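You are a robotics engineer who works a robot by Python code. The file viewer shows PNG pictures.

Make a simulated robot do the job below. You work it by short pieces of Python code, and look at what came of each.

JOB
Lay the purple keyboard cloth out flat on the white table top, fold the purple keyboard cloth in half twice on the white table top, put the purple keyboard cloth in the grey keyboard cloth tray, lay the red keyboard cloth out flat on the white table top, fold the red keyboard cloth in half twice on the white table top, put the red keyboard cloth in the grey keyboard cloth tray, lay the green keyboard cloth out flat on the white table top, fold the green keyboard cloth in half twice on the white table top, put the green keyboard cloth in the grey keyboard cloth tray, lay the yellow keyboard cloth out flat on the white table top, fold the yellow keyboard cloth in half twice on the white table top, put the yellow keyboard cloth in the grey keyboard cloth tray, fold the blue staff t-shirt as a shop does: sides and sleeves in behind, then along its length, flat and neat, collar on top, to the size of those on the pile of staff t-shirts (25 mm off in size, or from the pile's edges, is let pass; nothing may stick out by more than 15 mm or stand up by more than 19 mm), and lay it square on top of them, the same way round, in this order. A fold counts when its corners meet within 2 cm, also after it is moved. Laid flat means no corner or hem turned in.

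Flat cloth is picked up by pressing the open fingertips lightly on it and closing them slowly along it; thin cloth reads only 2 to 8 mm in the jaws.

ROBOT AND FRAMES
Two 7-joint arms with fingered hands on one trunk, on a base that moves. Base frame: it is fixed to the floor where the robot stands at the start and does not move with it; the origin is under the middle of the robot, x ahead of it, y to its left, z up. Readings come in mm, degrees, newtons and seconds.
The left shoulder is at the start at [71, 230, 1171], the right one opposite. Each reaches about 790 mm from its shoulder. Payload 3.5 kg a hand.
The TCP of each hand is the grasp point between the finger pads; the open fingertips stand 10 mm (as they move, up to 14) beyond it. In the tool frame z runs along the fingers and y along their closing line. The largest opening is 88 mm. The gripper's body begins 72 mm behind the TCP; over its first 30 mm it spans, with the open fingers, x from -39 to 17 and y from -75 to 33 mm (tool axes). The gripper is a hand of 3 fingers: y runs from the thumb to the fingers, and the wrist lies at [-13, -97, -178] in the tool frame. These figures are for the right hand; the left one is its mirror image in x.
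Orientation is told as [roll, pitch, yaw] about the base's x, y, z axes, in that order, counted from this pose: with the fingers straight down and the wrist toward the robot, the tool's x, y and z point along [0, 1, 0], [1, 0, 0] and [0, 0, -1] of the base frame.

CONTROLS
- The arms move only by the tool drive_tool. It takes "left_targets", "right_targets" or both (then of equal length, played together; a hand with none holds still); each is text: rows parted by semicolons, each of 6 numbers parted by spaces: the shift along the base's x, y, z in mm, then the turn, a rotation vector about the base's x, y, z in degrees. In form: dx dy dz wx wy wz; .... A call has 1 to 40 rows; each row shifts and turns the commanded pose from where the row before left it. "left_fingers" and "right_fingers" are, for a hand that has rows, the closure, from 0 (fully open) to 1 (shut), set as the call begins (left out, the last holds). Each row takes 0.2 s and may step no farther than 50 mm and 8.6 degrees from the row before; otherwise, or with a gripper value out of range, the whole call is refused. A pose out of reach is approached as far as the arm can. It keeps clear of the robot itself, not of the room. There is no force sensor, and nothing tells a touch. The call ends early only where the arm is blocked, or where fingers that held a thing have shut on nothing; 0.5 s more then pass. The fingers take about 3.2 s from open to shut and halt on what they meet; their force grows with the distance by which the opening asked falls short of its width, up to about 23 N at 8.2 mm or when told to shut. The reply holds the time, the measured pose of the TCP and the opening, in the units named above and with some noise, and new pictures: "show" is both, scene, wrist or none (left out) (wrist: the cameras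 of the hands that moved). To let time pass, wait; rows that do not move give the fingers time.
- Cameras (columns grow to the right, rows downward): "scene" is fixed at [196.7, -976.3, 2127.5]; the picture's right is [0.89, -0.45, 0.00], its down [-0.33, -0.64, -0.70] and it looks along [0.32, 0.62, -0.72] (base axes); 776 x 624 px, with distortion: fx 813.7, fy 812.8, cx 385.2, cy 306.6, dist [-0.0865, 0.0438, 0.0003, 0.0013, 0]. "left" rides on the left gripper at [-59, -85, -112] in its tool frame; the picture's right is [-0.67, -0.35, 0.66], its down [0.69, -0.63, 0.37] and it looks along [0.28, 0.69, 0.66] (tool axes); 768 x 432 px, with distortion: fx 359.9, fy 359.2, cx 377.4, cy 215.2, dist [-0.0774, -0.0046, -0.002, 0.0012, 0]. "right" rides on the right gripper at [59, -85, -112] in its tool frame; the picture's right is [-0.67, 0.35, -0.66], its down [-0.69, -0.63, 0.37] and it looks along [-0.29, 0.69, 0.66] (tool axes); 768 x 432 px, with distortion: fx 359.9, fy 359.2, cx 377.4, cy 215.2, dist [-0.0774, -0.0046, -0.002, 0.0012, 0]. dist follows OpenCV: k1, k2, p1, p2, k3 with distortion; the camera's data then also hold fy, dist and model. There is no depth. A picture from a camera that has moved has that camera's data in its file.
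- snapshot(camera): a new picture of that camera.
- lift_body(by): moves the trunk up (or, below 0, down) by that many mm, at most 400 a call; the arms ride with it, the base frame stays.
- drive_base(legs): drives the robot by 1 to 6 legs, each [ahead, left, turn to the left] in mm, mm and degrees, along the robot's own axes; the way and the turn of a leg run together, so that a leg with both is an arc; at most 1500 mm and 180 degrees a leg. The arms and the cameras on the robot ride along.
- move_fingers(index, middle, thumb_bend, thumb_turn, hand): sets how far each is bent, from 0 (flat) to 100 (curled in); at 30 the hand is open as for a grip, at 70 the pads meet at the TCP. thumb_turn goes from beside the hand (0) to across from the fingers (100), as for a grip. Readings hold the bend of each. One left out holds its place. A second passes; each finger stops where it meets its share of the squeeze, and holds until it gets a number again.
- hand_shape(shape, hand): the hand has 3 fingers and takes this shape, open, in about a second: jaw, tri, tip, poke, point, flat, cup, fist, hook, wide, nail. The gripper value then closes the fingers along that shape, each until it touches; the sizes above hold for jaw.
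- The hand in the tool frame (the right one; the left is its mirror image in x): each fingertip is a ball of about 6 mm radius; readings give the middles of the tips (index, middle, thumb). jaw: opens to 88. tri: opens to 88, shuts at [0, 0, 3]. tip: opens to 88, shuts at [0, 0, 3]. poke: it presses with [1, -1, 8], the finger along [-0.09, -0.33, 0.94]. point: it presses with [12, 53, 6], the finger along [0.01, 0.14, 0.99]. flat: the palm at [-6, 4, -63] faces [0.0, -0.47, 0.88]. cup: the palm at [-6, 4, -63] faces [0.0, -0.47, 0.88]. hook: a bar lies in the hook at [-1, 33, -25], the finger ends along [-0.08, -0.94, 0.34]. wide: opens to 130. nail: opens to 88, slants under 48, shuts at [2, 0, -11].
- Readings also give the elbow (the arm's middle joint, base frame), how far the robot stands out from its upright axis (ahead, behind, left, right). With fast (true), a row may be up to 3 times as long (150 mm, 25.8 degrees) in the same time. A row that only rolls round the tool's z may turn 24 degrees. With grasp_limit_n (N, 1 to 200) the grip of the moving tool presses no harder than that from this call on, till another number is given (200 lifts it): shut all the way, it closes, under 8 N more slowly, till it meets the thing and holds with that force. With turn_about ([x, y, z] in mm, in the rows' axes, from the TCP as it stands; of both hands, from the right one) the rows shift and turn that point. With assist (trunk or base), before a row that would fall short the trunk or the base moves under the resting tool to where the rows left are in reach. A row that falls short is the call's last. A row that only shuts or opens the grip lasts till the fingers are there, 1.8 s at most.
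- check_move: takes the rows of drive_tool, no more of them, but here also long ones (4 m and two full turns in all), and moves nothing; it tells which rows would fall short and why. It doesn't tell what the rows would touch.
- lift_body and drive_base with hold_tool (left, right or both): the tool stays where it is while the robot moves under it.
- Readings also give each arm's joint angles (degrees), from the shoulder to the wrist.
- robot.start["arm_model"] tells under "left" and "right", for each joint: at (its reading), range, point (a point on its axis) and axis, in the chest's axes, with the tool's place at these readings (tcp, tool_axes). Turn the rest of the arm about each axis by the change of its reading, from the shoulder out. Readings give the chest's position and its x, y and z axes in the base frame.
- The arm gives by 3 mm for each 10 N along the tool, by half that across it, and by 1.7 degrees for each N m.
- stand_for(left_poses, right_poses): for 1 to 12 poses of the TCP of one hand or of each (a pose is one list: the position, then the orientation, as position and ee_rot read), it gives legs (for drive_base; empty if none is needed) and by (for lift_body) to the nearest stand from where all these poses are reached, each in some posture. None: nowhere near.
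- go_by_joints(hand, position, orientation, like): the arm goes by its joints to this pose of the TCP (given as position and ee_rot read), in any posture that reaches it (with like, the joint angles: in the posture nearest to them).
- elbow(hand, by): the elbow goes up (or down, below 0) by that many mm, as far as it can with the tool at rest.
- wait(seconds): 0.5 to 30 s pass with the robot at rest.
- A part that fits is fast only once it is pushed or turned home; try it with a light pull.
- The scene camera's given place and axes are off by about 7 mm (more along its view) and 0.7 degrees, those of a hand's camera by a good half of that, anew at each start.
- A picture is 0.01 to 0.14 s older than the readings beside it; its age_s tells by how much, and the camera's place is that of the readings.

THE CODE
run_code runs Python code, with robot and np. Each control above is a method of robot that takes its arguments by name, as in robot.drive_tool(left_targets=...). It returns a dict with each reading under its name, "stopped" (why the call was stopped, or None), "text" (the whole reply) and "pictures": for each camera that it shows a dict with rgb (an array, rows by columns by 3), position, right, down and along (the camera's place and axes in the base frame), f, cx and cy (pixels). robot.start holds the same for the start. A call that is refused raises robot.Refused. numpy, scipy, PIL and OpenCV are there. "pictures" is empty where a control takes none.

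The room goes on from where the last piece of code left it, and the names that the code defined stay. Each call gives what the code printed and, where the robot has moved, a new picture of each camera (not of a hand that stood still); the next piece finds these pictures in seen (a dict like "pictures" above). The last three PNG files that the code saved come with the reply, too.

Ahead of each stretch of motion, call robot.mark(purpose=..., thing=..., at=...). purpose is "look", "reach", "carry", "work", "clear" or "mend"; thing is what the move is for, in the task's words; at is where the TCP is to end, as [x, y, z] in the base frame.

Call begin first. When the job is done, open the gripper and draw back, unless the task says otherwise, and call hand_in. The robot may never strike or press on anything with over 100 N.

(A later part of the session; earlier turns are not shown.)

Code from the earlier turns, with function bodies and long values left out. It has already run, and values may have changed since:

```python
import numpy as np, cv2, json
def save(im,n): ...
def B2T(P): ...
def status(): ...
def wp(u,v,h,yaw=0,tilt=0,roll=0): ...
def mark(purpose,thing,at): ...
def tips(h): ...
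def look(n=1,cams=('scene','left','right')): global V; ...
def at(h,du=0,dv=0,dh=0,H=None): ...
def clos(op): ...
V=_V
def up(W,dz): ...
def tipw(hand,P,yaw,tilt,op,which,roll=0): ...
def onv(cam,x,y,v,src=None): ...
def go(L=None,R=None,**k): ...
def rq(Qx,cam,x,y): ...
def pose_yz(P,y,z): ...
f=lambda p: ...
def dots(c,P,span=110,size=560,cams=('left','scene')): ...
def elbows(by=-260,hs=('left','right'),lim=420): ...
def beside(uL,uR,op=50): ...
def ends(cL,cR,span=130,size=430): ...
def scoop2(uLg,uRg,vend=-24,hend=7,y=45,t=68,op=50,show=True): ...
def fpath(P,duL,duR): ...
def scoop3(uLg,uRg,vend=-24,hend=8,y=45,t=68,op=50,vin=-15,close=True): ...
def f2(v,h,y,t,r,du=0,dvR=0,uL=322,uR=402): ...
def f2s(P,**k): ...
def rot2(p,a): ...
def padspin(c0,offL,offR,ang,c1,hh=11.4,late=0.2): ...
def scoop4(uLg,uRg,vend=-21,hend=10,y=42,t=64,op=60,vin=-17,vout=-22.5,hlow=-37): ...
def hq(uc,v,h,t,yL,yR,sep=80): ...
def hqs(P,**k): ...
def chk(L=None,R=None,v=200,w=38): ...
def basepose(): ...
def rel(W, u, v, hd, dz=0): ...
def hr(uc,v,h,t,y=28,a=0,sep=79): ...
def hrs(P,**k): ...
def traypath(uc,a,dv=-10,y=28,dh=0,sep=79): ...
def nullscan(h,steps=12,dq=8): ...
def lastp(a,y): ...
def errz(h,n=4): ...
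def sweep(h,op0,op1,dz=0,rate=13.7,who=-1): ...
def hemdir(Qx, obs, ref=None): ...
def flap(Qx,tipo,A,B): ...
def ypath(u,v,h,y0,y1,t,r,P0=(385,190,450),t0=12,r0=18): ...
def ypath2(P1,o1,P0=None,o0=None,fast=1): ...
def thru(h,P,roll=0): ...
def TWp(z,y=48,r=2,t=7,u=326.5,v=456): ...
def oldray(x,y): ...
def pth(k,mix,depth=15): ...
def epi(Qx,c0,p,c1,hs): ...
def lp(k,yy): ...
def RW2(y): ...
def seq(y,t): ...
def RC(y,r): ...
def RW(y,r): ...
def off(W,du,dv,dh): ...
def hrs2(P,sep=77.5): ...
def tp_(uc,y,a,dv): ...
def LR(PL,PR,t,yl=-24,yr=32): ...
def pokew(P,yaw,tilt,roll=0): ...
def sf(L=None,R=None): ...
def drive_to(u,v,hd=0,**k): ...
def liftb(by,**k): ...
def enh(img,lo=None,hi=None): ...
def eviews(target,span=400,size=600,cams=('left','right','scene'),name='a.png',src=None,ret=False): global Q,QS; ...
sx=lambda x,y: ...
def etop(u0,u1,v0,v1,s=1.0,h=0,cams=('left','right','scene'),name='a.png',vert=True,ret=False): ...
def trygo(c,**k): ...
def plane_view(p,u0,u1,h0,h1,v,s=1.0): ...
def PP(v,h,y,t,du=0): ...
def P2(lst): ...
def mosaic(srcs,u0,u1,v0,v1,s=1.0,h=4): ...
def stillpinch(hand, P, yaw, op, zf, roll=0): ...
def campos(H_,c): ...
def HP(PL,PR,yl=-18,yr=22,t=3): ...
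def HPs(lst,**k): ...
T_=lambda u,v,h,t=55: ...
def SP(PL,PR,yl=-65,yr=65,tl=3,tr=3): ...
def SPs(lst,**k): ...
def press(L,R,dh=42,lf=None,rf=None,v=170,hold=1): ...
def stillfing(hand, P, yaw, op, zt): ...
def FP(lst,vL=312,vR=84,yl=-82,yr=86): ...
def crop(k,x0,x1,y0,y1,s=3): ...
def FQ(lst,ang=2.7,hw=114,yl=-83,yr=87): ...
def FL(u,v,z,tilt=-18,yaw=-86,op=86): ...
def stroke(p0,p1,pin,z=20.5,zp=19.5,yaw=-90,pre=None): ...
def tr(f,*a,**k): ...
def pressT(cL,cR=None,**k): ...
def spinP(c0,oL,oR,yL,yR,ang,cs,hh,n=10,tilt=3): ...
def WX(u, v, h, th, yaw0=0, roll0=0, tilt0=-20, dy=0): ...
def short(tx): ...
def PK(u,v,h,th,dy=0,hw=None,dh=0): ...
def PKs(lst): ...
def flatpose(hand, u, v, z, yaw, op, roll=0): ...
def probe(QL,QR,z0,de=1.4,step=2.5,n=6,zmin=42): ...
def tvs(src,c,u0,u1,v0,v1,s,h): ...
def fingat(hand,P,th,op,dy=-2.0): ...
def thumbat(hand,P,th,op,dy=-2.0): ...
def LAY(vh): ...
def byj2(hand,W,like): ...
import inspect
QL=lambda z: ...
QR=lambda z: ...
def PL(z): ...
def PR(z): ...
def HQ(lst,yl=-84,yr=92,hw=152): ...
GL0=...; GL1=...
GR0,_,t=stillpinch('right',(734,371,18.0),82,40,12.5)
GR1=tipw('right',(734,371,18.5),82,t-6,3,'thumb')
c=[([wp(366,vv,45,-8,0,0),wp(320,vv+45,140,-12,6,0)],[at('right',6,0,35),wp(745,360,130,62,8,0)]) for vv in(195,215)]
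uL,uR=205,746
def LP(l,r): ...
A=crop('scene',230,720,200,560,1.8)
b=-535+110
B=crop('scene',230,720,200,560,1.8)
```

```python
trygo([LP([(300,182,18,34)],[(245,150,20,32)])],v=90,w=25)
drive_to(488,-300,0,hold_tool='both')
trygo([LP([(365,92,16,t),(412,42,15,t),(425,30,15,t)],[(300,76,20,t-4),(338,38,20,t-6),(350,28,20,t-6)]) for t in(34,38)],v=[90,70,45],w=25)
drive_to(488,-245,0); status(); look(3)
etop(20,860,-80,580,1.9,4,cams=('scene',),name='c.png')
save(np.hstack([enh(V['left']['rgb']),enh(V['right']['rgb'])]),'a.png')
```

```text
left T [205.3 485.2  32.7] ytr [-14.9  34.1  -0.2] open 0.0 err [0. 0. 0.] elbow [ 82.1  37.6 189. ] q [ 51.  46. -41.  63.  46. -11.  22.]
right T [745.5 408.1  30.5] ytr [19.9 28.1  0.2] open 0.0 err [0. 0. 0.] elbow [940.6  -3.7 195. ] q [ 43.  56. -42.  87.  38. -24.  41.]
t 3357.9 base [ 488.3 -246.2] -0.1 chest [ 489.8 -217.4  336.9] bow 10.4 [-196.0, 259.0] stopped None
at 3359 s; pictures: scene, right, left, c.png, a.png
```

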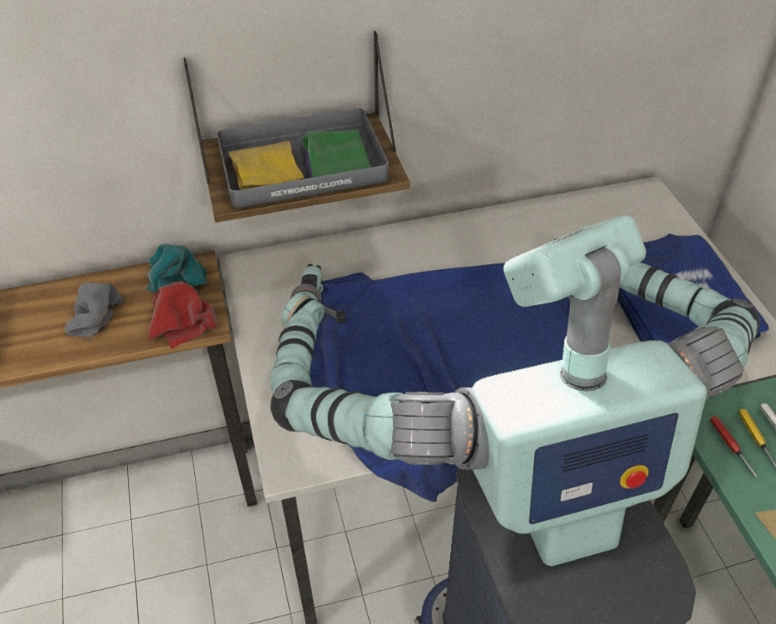

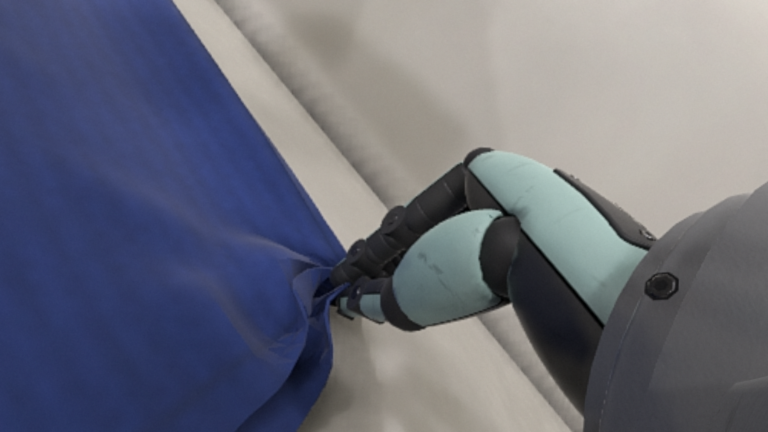

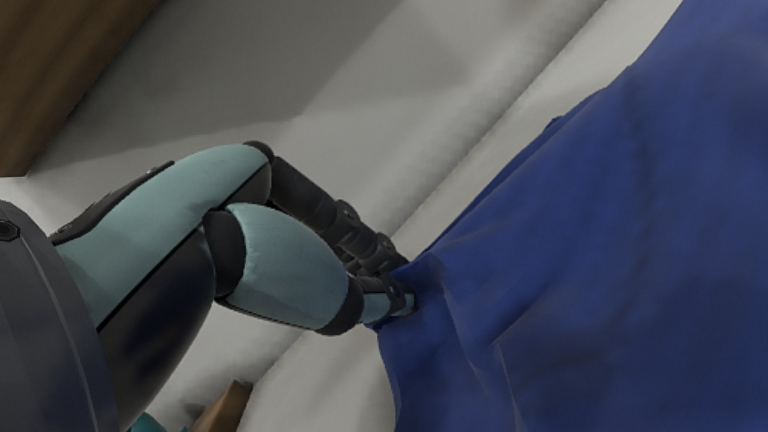

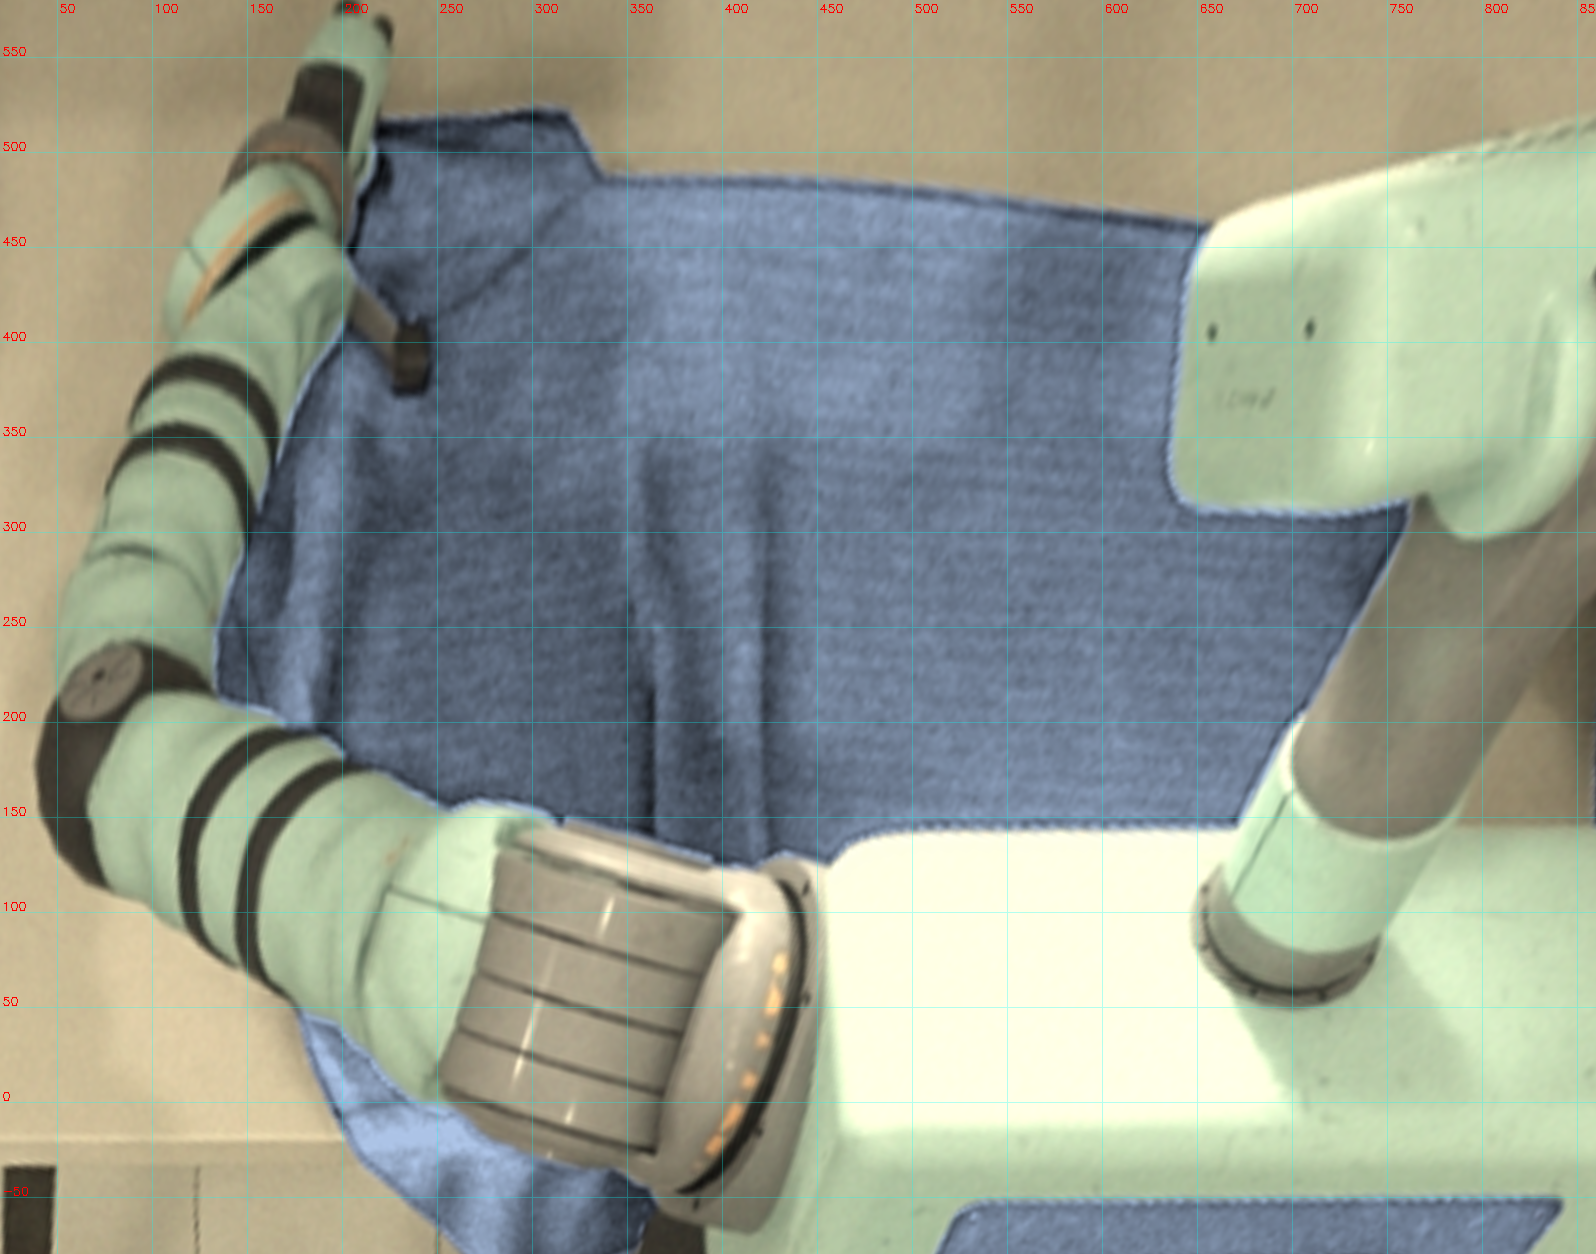

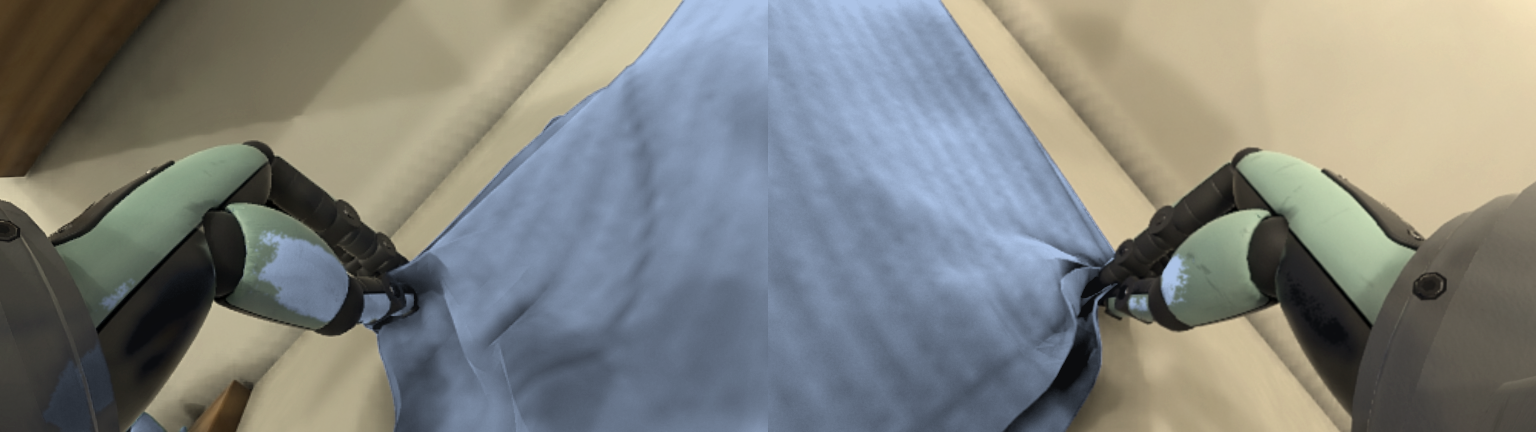

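```python
mark('clear','blue staff t-shirt',(760,420,100))
tr(go,L=at('left',0,5,3),R=at('right',3,4,3),lf=clos(36),rf=clos(36),v=8,ease=False,hold=3)
tr(trygo,[([wp(200,495,62,-15,30,0),wp(190,470,105,-18,22,0)],[wp(752,415,60,20,26,0),wp(765,405,105,24,18,0)])],v=90)
mark('reach','blue staff t-shirt',(730,200,14))
tr(trygo,[([wp(130,380,150,-25,8,0),wp(70,vv,220,-40,-2,0)],[wp(790,350,160,34,6,0),wp(810,vv,225,45,-2,0)]) for vv in(260,290)],v=170,hold=1)
status(); look(3); Vf=V
etop(20,860,-80,580,1.9,4,cams=('scene',),name='c.png')
save(np.hstack([etop(40,480,-40,560,2.0,4,cams=('left',),ret=True),etop(400,840,-40,560,2.0,4,cams=('right',),ret=True)]),'a.png')
```

```text
left T [ 70.8 260.2 220.9] ytr [-40.   -2.2  -0.1] open 37.8 err [0.8 0.2 0.9] elbow [-33.6 -88.7 401. ] q [ 61. 100. -49.  94. 139. -69. -13.]
right T [810.4 260.4 224.8] ytr [45.  -1.9 -0.1] open 35.1 err [ 0.4  0.4 -0.2] elbow [1005.2  -58.7  396. ] q [ 71.  94. -54. 105. 129. -67.   1.]
t 3366.4 base [ 488.2 -246.4] -0.1 chest [ 489.6 -218.8  336.9] bow 10.4 [-196.0, 259.0] stopped None
at 3366 s; pictures: scene, right, left, c.png, a.png
```

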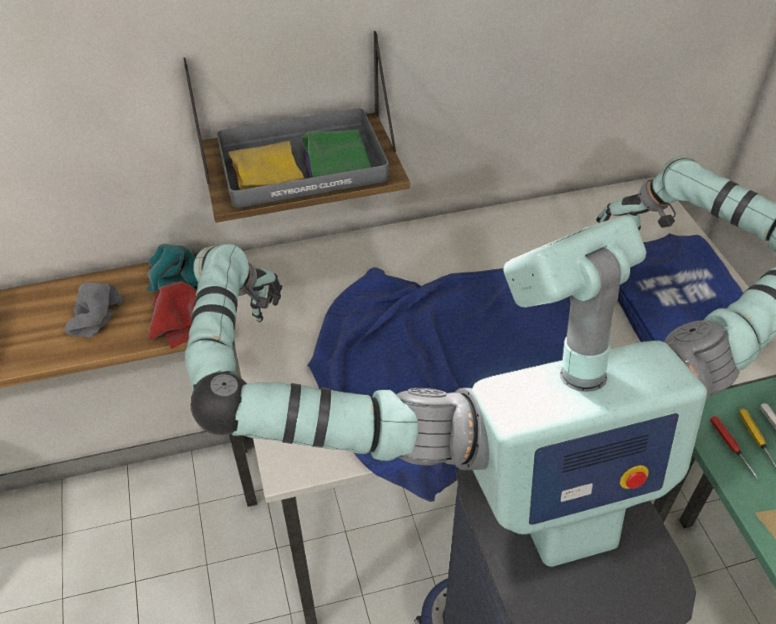

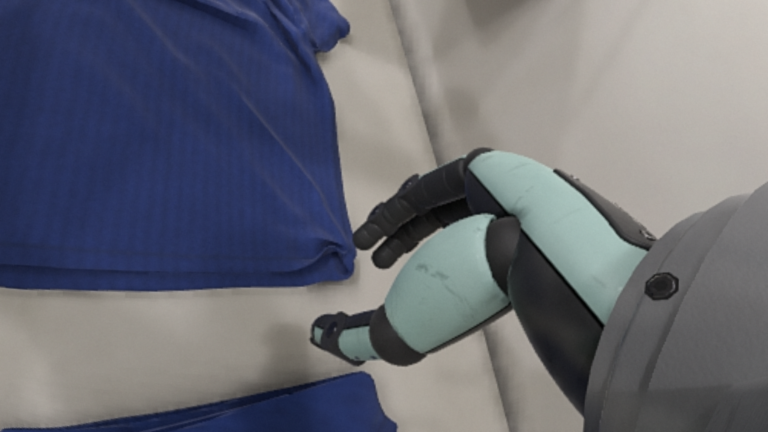

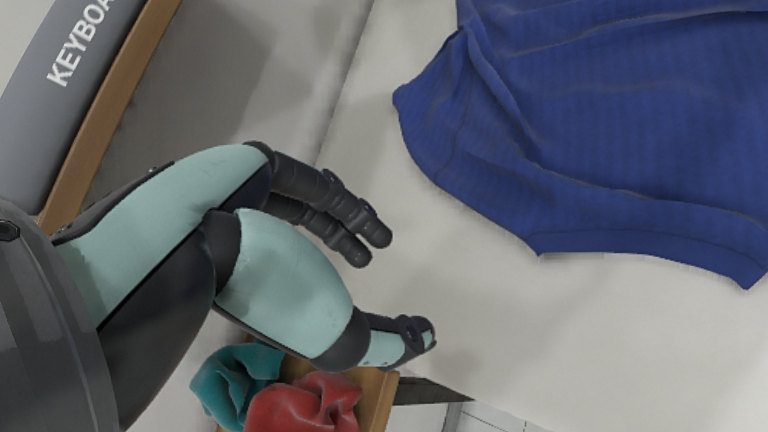

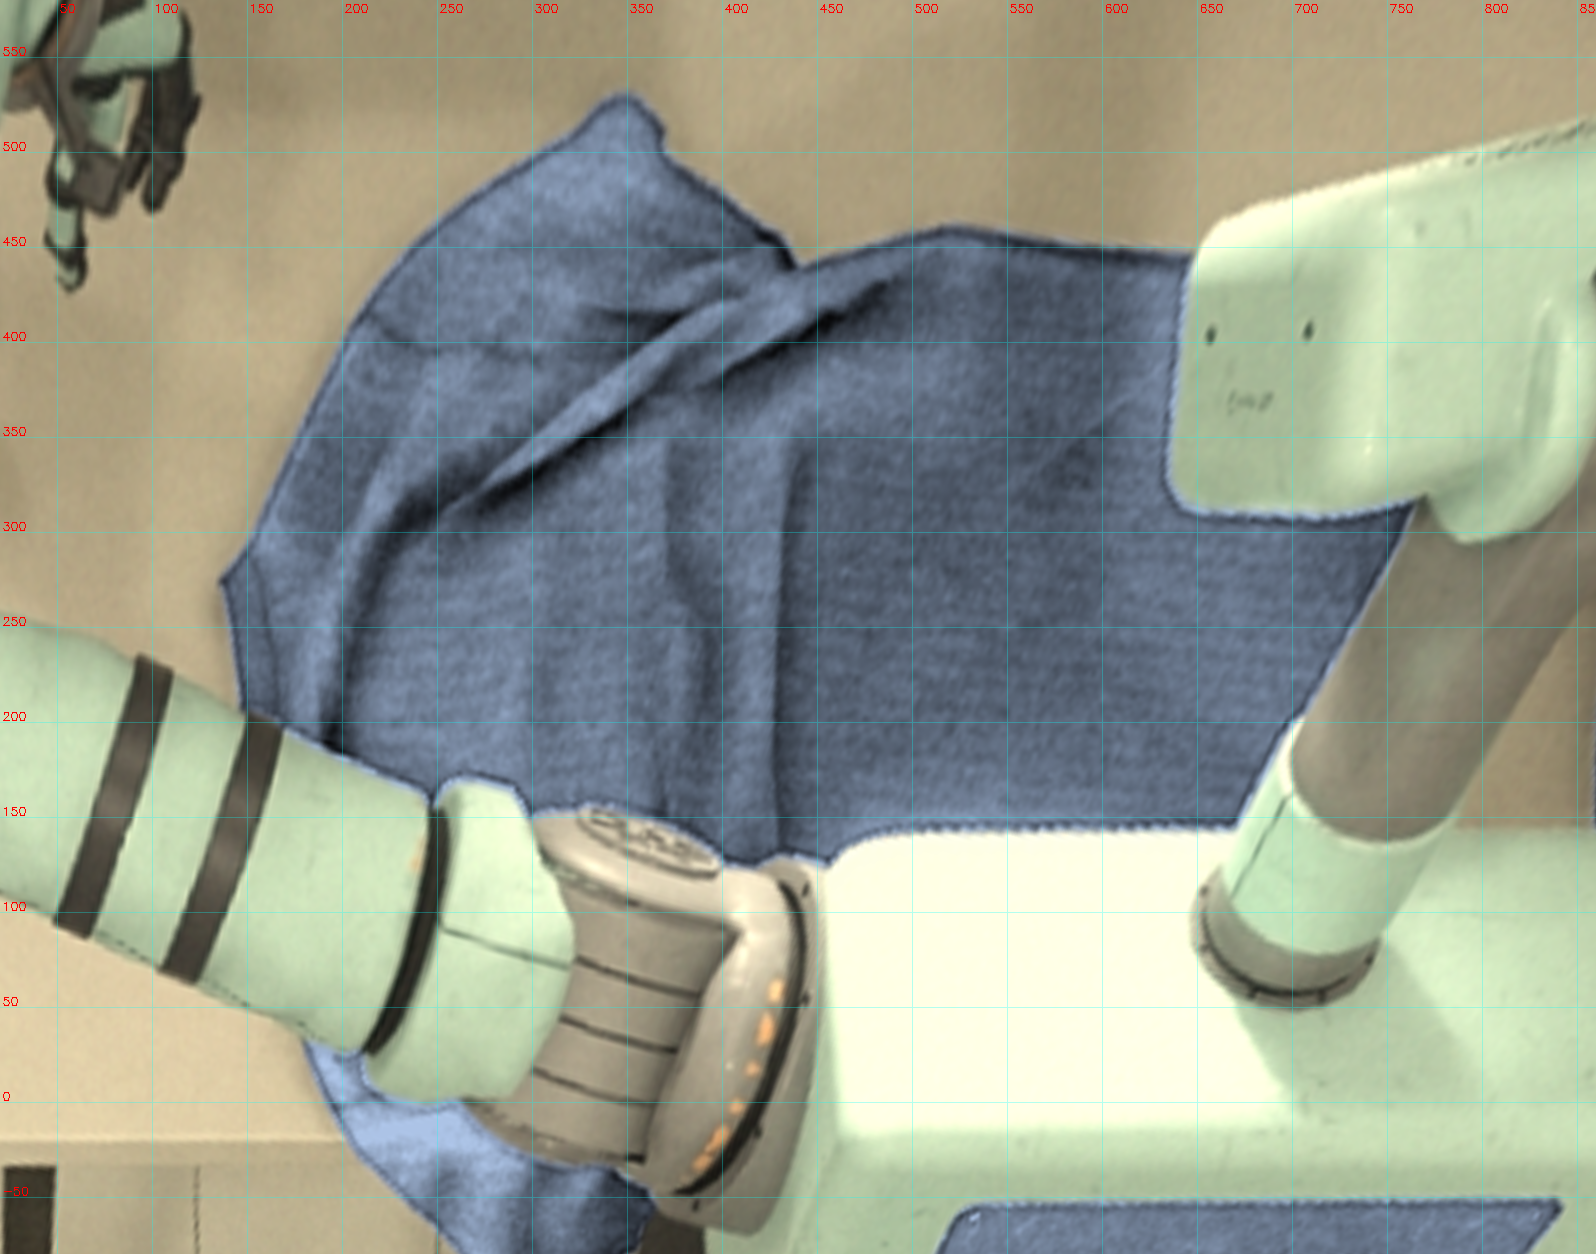

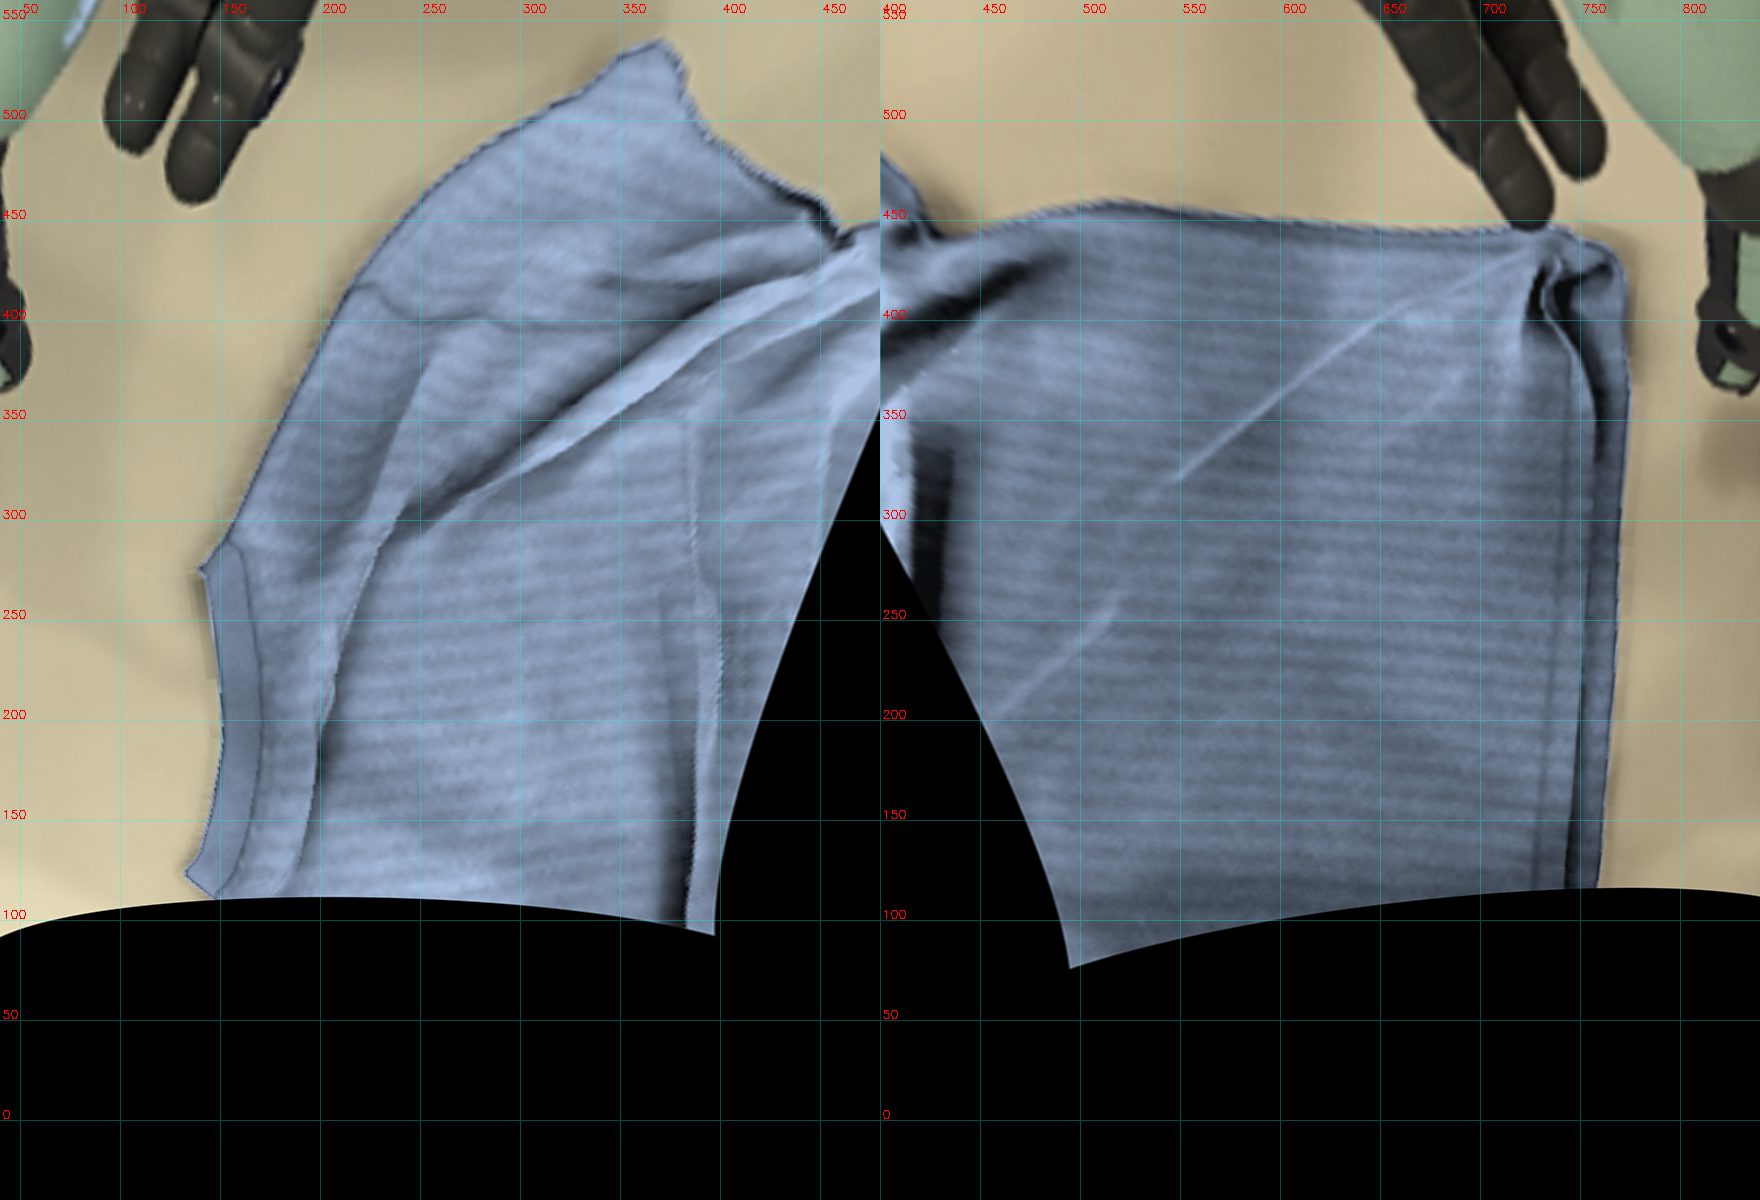

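```python
def pull(l0,l1,r0,r1,yl=-50,yr=45,zl=10.2,zr=10.2,hi=55,v=45,pre=None,lf=clos(10),rf=clos(10),tl=3,trr=3):
    PL=lambda p,z: wp(p[0],p[1],z,yl,tl,0); PR=lambda p,z: wp(p[0],p[1],z,yr,trr,0)
    Ls=[PL(l0,hi),PL(l0,zl+9),PL(l0,zl)]; Rs=[PR(r0,hi),PR(r0,zr+9),PR(r0,zr)]
    ok,n,tx=chk(Ls+[PL(l1,zl)],Rs+[PR(r1,zr)],170,40)
    if not ok: print('NO',short(tx)); return False
    tr(go,L=Ls,R=Rs,lf=lf,rf=rf,v=[180,110,35],w=40,hold=1); print('press',tips('left')[:,2],tips('right')[:,2],errz('left')[2].round(1),errz('right')[2].round(1))
    tr(go,L=PL(l1,zl),R=PR(r1,zr),v=v,hold=1); print('end',errz('left').round(1),errz('right').round(1))
    tr(go,L=[PL(l1,zl+6),PL(l1,hi)],R=[PR(r1,zr+6),PR(r1,hi)],v=[20,110]); return True
mark('work','blue staff t-shirt',(112,128,10))
pull((168,132),(113,130),(718,130),(726,130)); look(1); A=etop(20,860,-40,580,1.0,4,cams=('scene',),ret=True)
pull((228,394),(158,400),(698,388),(708,392),yl=-35,yr=35)
mark('reach','blue staff t-shirt',(250,520,12))
tr(trygo,[([wp(110,350,130,-36,2,0),wp(75,vv,200,-40,-2,0)],[wp(770,360,130,40,2,0),wp(810,vv,205,45,-2,0)]) for vv in(290,)],lf=clos(34),rf=clos(34),v=170,hold=1)
status(); look(3); Vf=V
etop(20,860,-80,600,1.9,4,cams=('scene',),name='c.png')
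save(np.hstack([etop(40,480,60,600,2.0,4,cams=('left',),ret=True),etop(400,840,60,600,2.0,4,cams=('right',),ret=True)]),'a.png')
```

```text
press [ 9.4 10.3  9.6] [8.6 9.4 8.4] 1.6 1.9
end [ 1.3 -1.   2. ] [-0.6 -0.5  1.6]
press [ 9.6 10.4  9.4] [8.5 9.4 9.3] 1.8 1.8
end [ 0.7 -1.2  0.5] [-1.  -0.6  2.2]
left T [ 76.2 289.2 199.9] ytr [-40.1  -1.8   0.1] open 34.8 err [ 1.2 -0.8 -0.1] elbow [-29.1 -61.2 379. ] q [ 63.  93. -50.  89. 134. -69. -13.]
right T [809.7 289.3 204.9] ytr [45.3 -1.8  0. ] open 32.9 err [-0.3 -0.7 -0.1] elbow [997.  -33.8 385. ] q [ 74.  89. -59.  99. 128. -66.  -2.]
t 3383.4 base [ 488.2 -246.4] -0.1 chest [ 489.5 -218.6  336.9] bow 10.4 [-196.0, 259.0] stopped None
at 3383 s; pictures: scene, right, left, c.png, a.png
```

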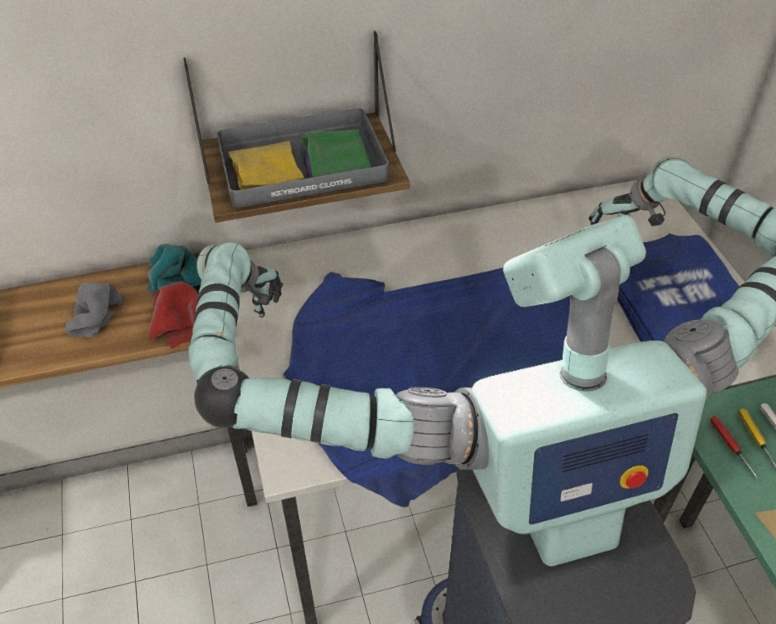

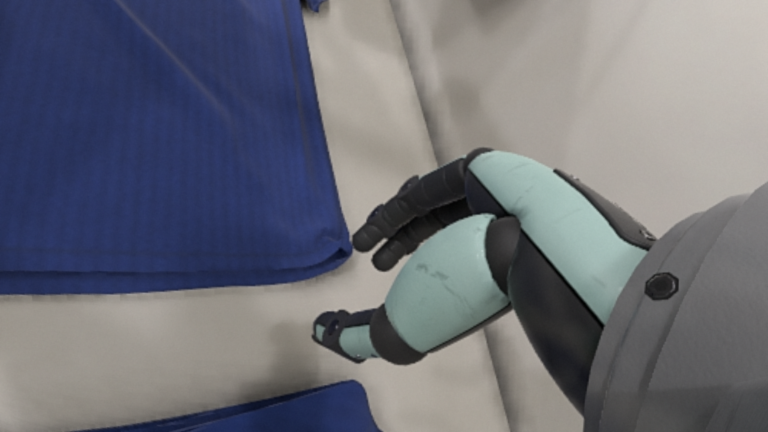

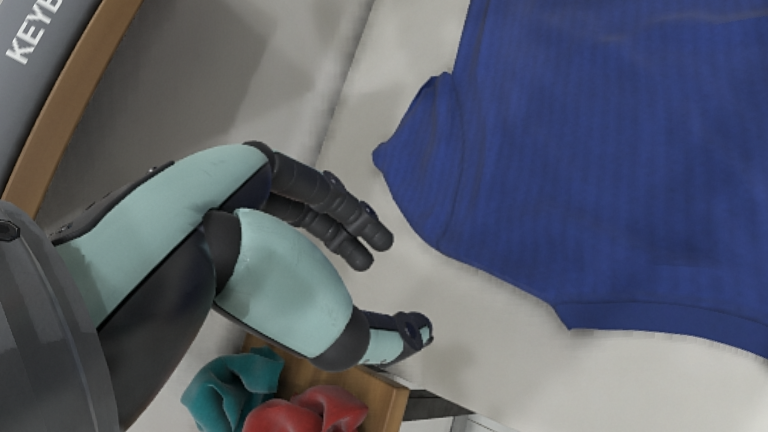

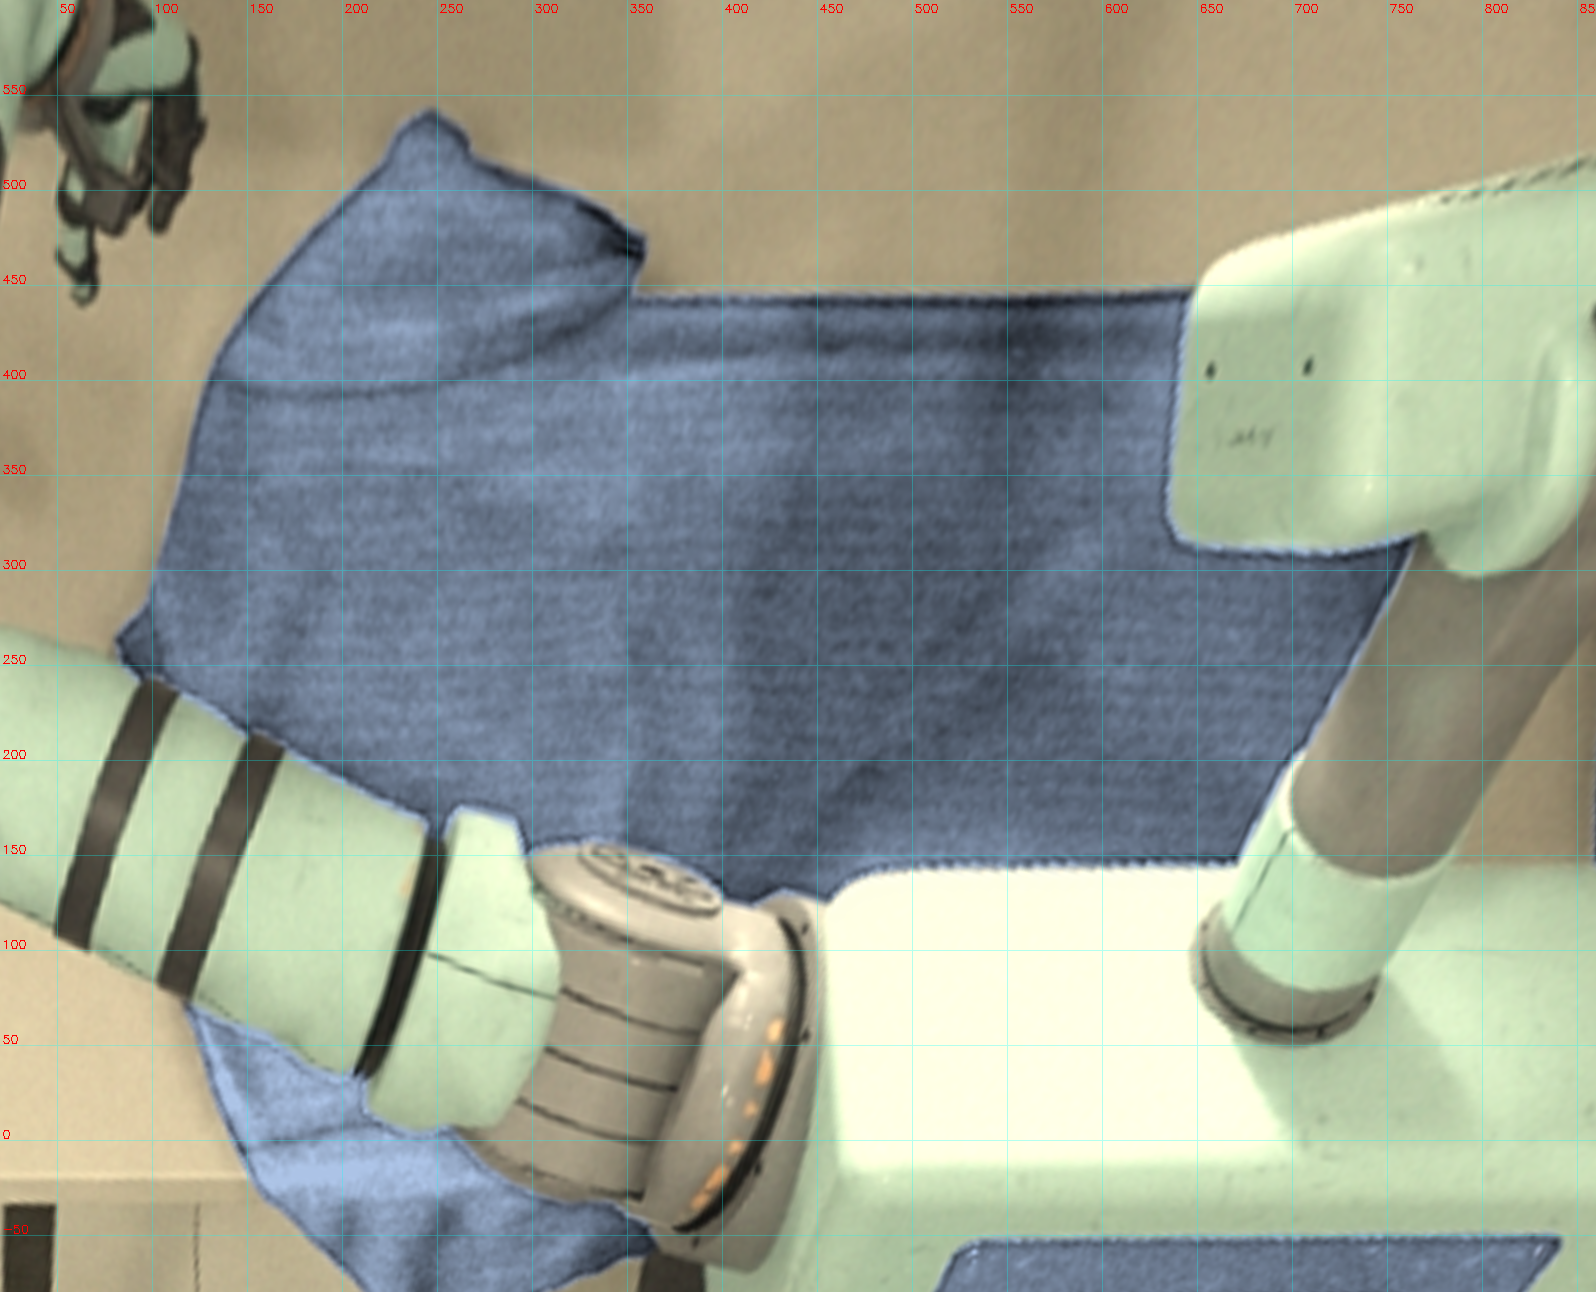

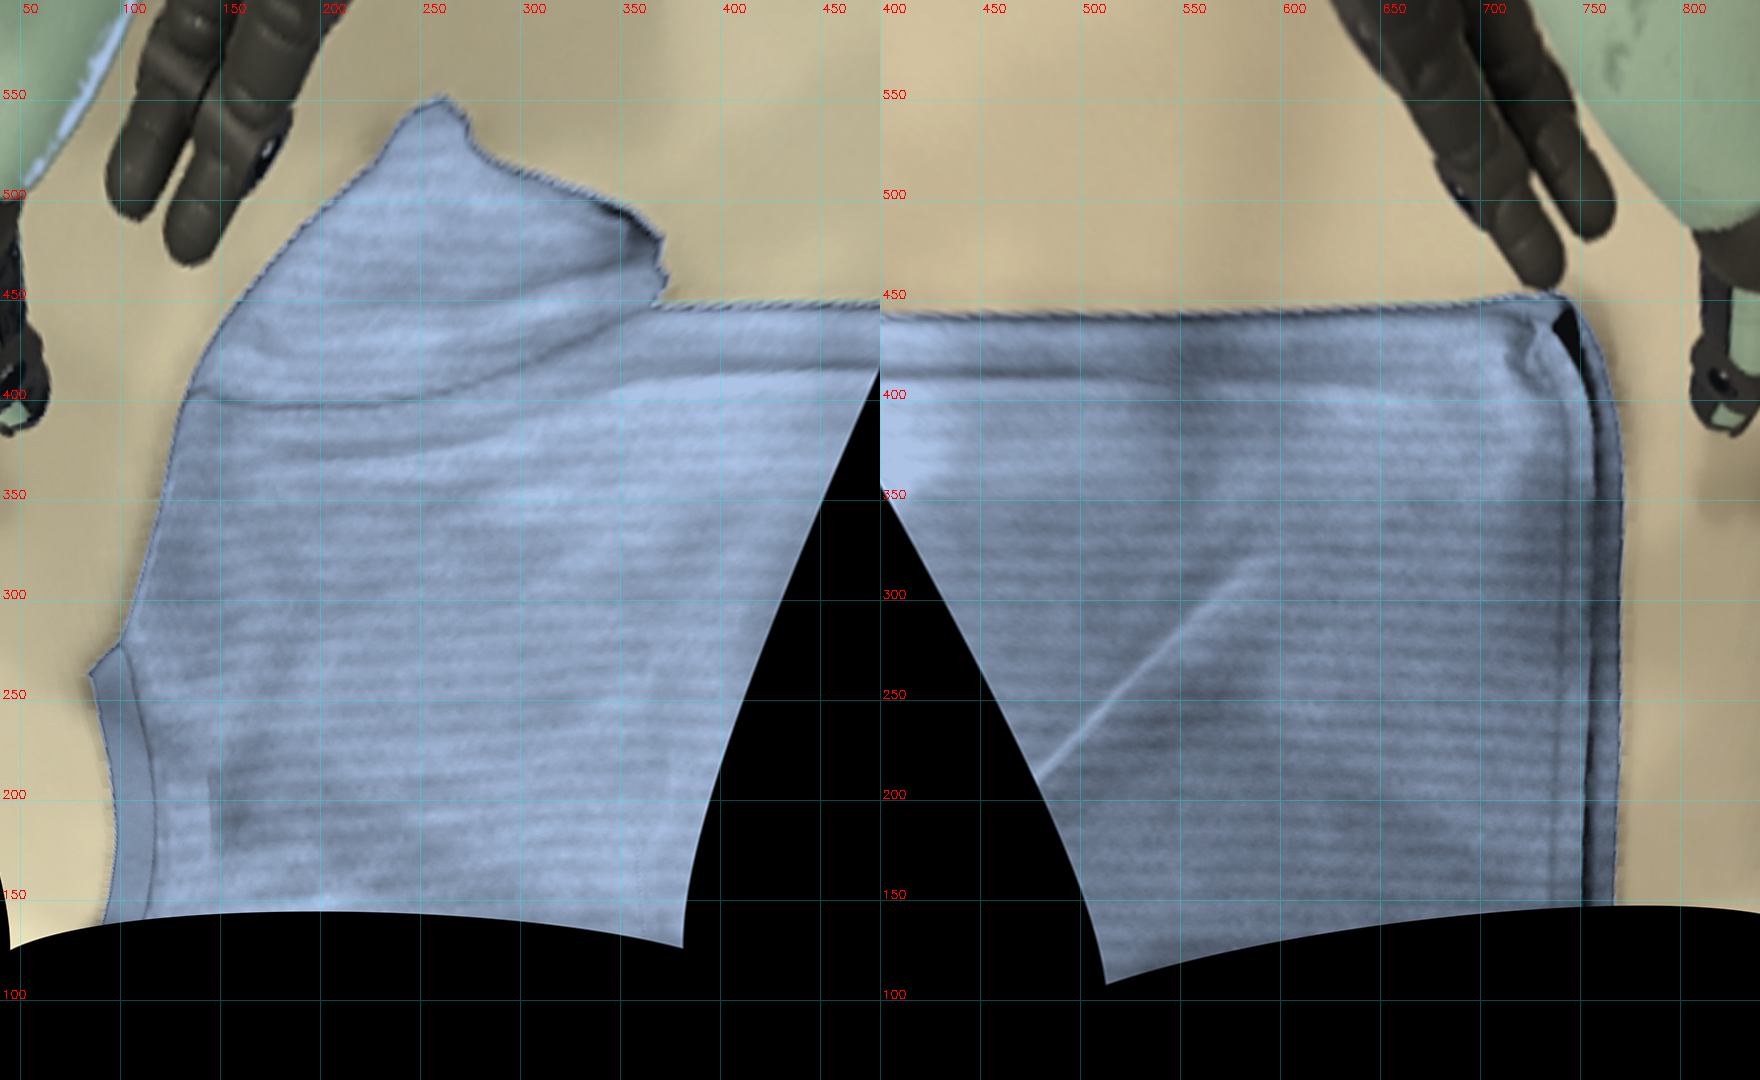

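```python
print(inspect.currentframe().f_code.co_filename)
mark('reach','blue staff t-shirt',(692,412,11))
drive_to(488,-210,0); liftb(-60); status()
GL0,GL1,tL=stillpinch('left',(247,500,7.6),-6,28,7.8); GR0,GR1,tR=stillpinch('right',(692,405,7.6),2,27,7.8)
trygo([([wp(170,440,90,-20,4,0),up(GL0,35),up(GL0,9),GL0],[wp(740,390,100,20,2,0),up(GR0,35),up(GR0,9),GR0])],lf=clos(28),rf=clos(27),v=[170,130,70,25],hold=1)
print(tips('left'),tips('right'),errz('left'),errz('right'))
look(1); A=np.hstack([eviews((250,520,6),span=160,size=600,cams=('left',),ret=True),eviews((695,425,6),span=160,size=600,cams=('right',),ret=True)])
tr(go,L=GL1,R=GR1,lf=1.0,rf=1.0,v=13,ease=False,hold=4)
print(tips('left'),tips('right'))
mark('work','blue staff t-shirt',(692,257,19))
tr(go,L=wp(247,494,62,-6,12,0),R=wp(692,406,40,2,8,0),v=50,hold=1)
status(); look(2)
B=np.hstack([eviews((255,480,40),span=220,size=600,cams=('left',),ret=True),eviews((690,405,25),span=200,size=600,cams=('right',),ret=True)])
save(np.vstack([A,B]),'a.png')
```

```text
code893
left T [ 76.9 324.7 141.3] ytr [-40.1  -1.9   0.2] open 34.8 err [0. 0. 0.] elbow [-37.3 -22.1 298. ] q [ 46.  96. -23.  94. 133. -74.  -8.]
right T [810.8 323.9 145.8] ytr [45.2 -1.9 -0.1] open 32.9 err [0. 0. 0.] elbow [1007.6    8.2  294. ] q [ 61.  91. -35. 105. 126. -73.   5.]
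t 3386.2 base [ 486.8 -210. ] -0.1 chest [ 489.5 -156.2  268.1] bow 15.7 [-135.0, 319.0] stopped None
[[256.6 540.8   8.4]
 [242.7 541.3   8.9]
 [246.4 500.7   9.6]] [[684.8 445.3   9.8]
 [700.2 446.3   9.6]
 [692.6 406.9   9.4]] [0.4 0.4 2.1] [0.2 0.6 2.5]
[[253.9 509.6   7.7]
 [239.2 510.4   7.8]
 [246.1 501.2   8.5]] [[687.6 414.3   9.7]
 [702.6 416.5   9.4]
 [694.3 403.    8.9]]
left T [246.6 495.2  60.9] ytr [-6.  12.  -0.2] open 0.0 err [-0.4  1.2 -1.1] elbow [ 62.3 122.3 194. ] q [ 69.  57. -45.  87.  63. -66.  59.]
right T [692.3 407.5  39.2] ytr [2.2 8.1 0. ] open 0.0 err [ 0.3  1.5 -0.8] elbow [936.9 106.9 202. ] q [ 68.  62. -53. 109.  61. -80.  86.]
t 3394.0 base [ 486.8 -210. ] -0.1 chest [ 489.7 -155.3  270.8] bow 15.6 [-135.0, 319.0] stopped None
at 3394 s; pictures: scene, right, left, a.png
```

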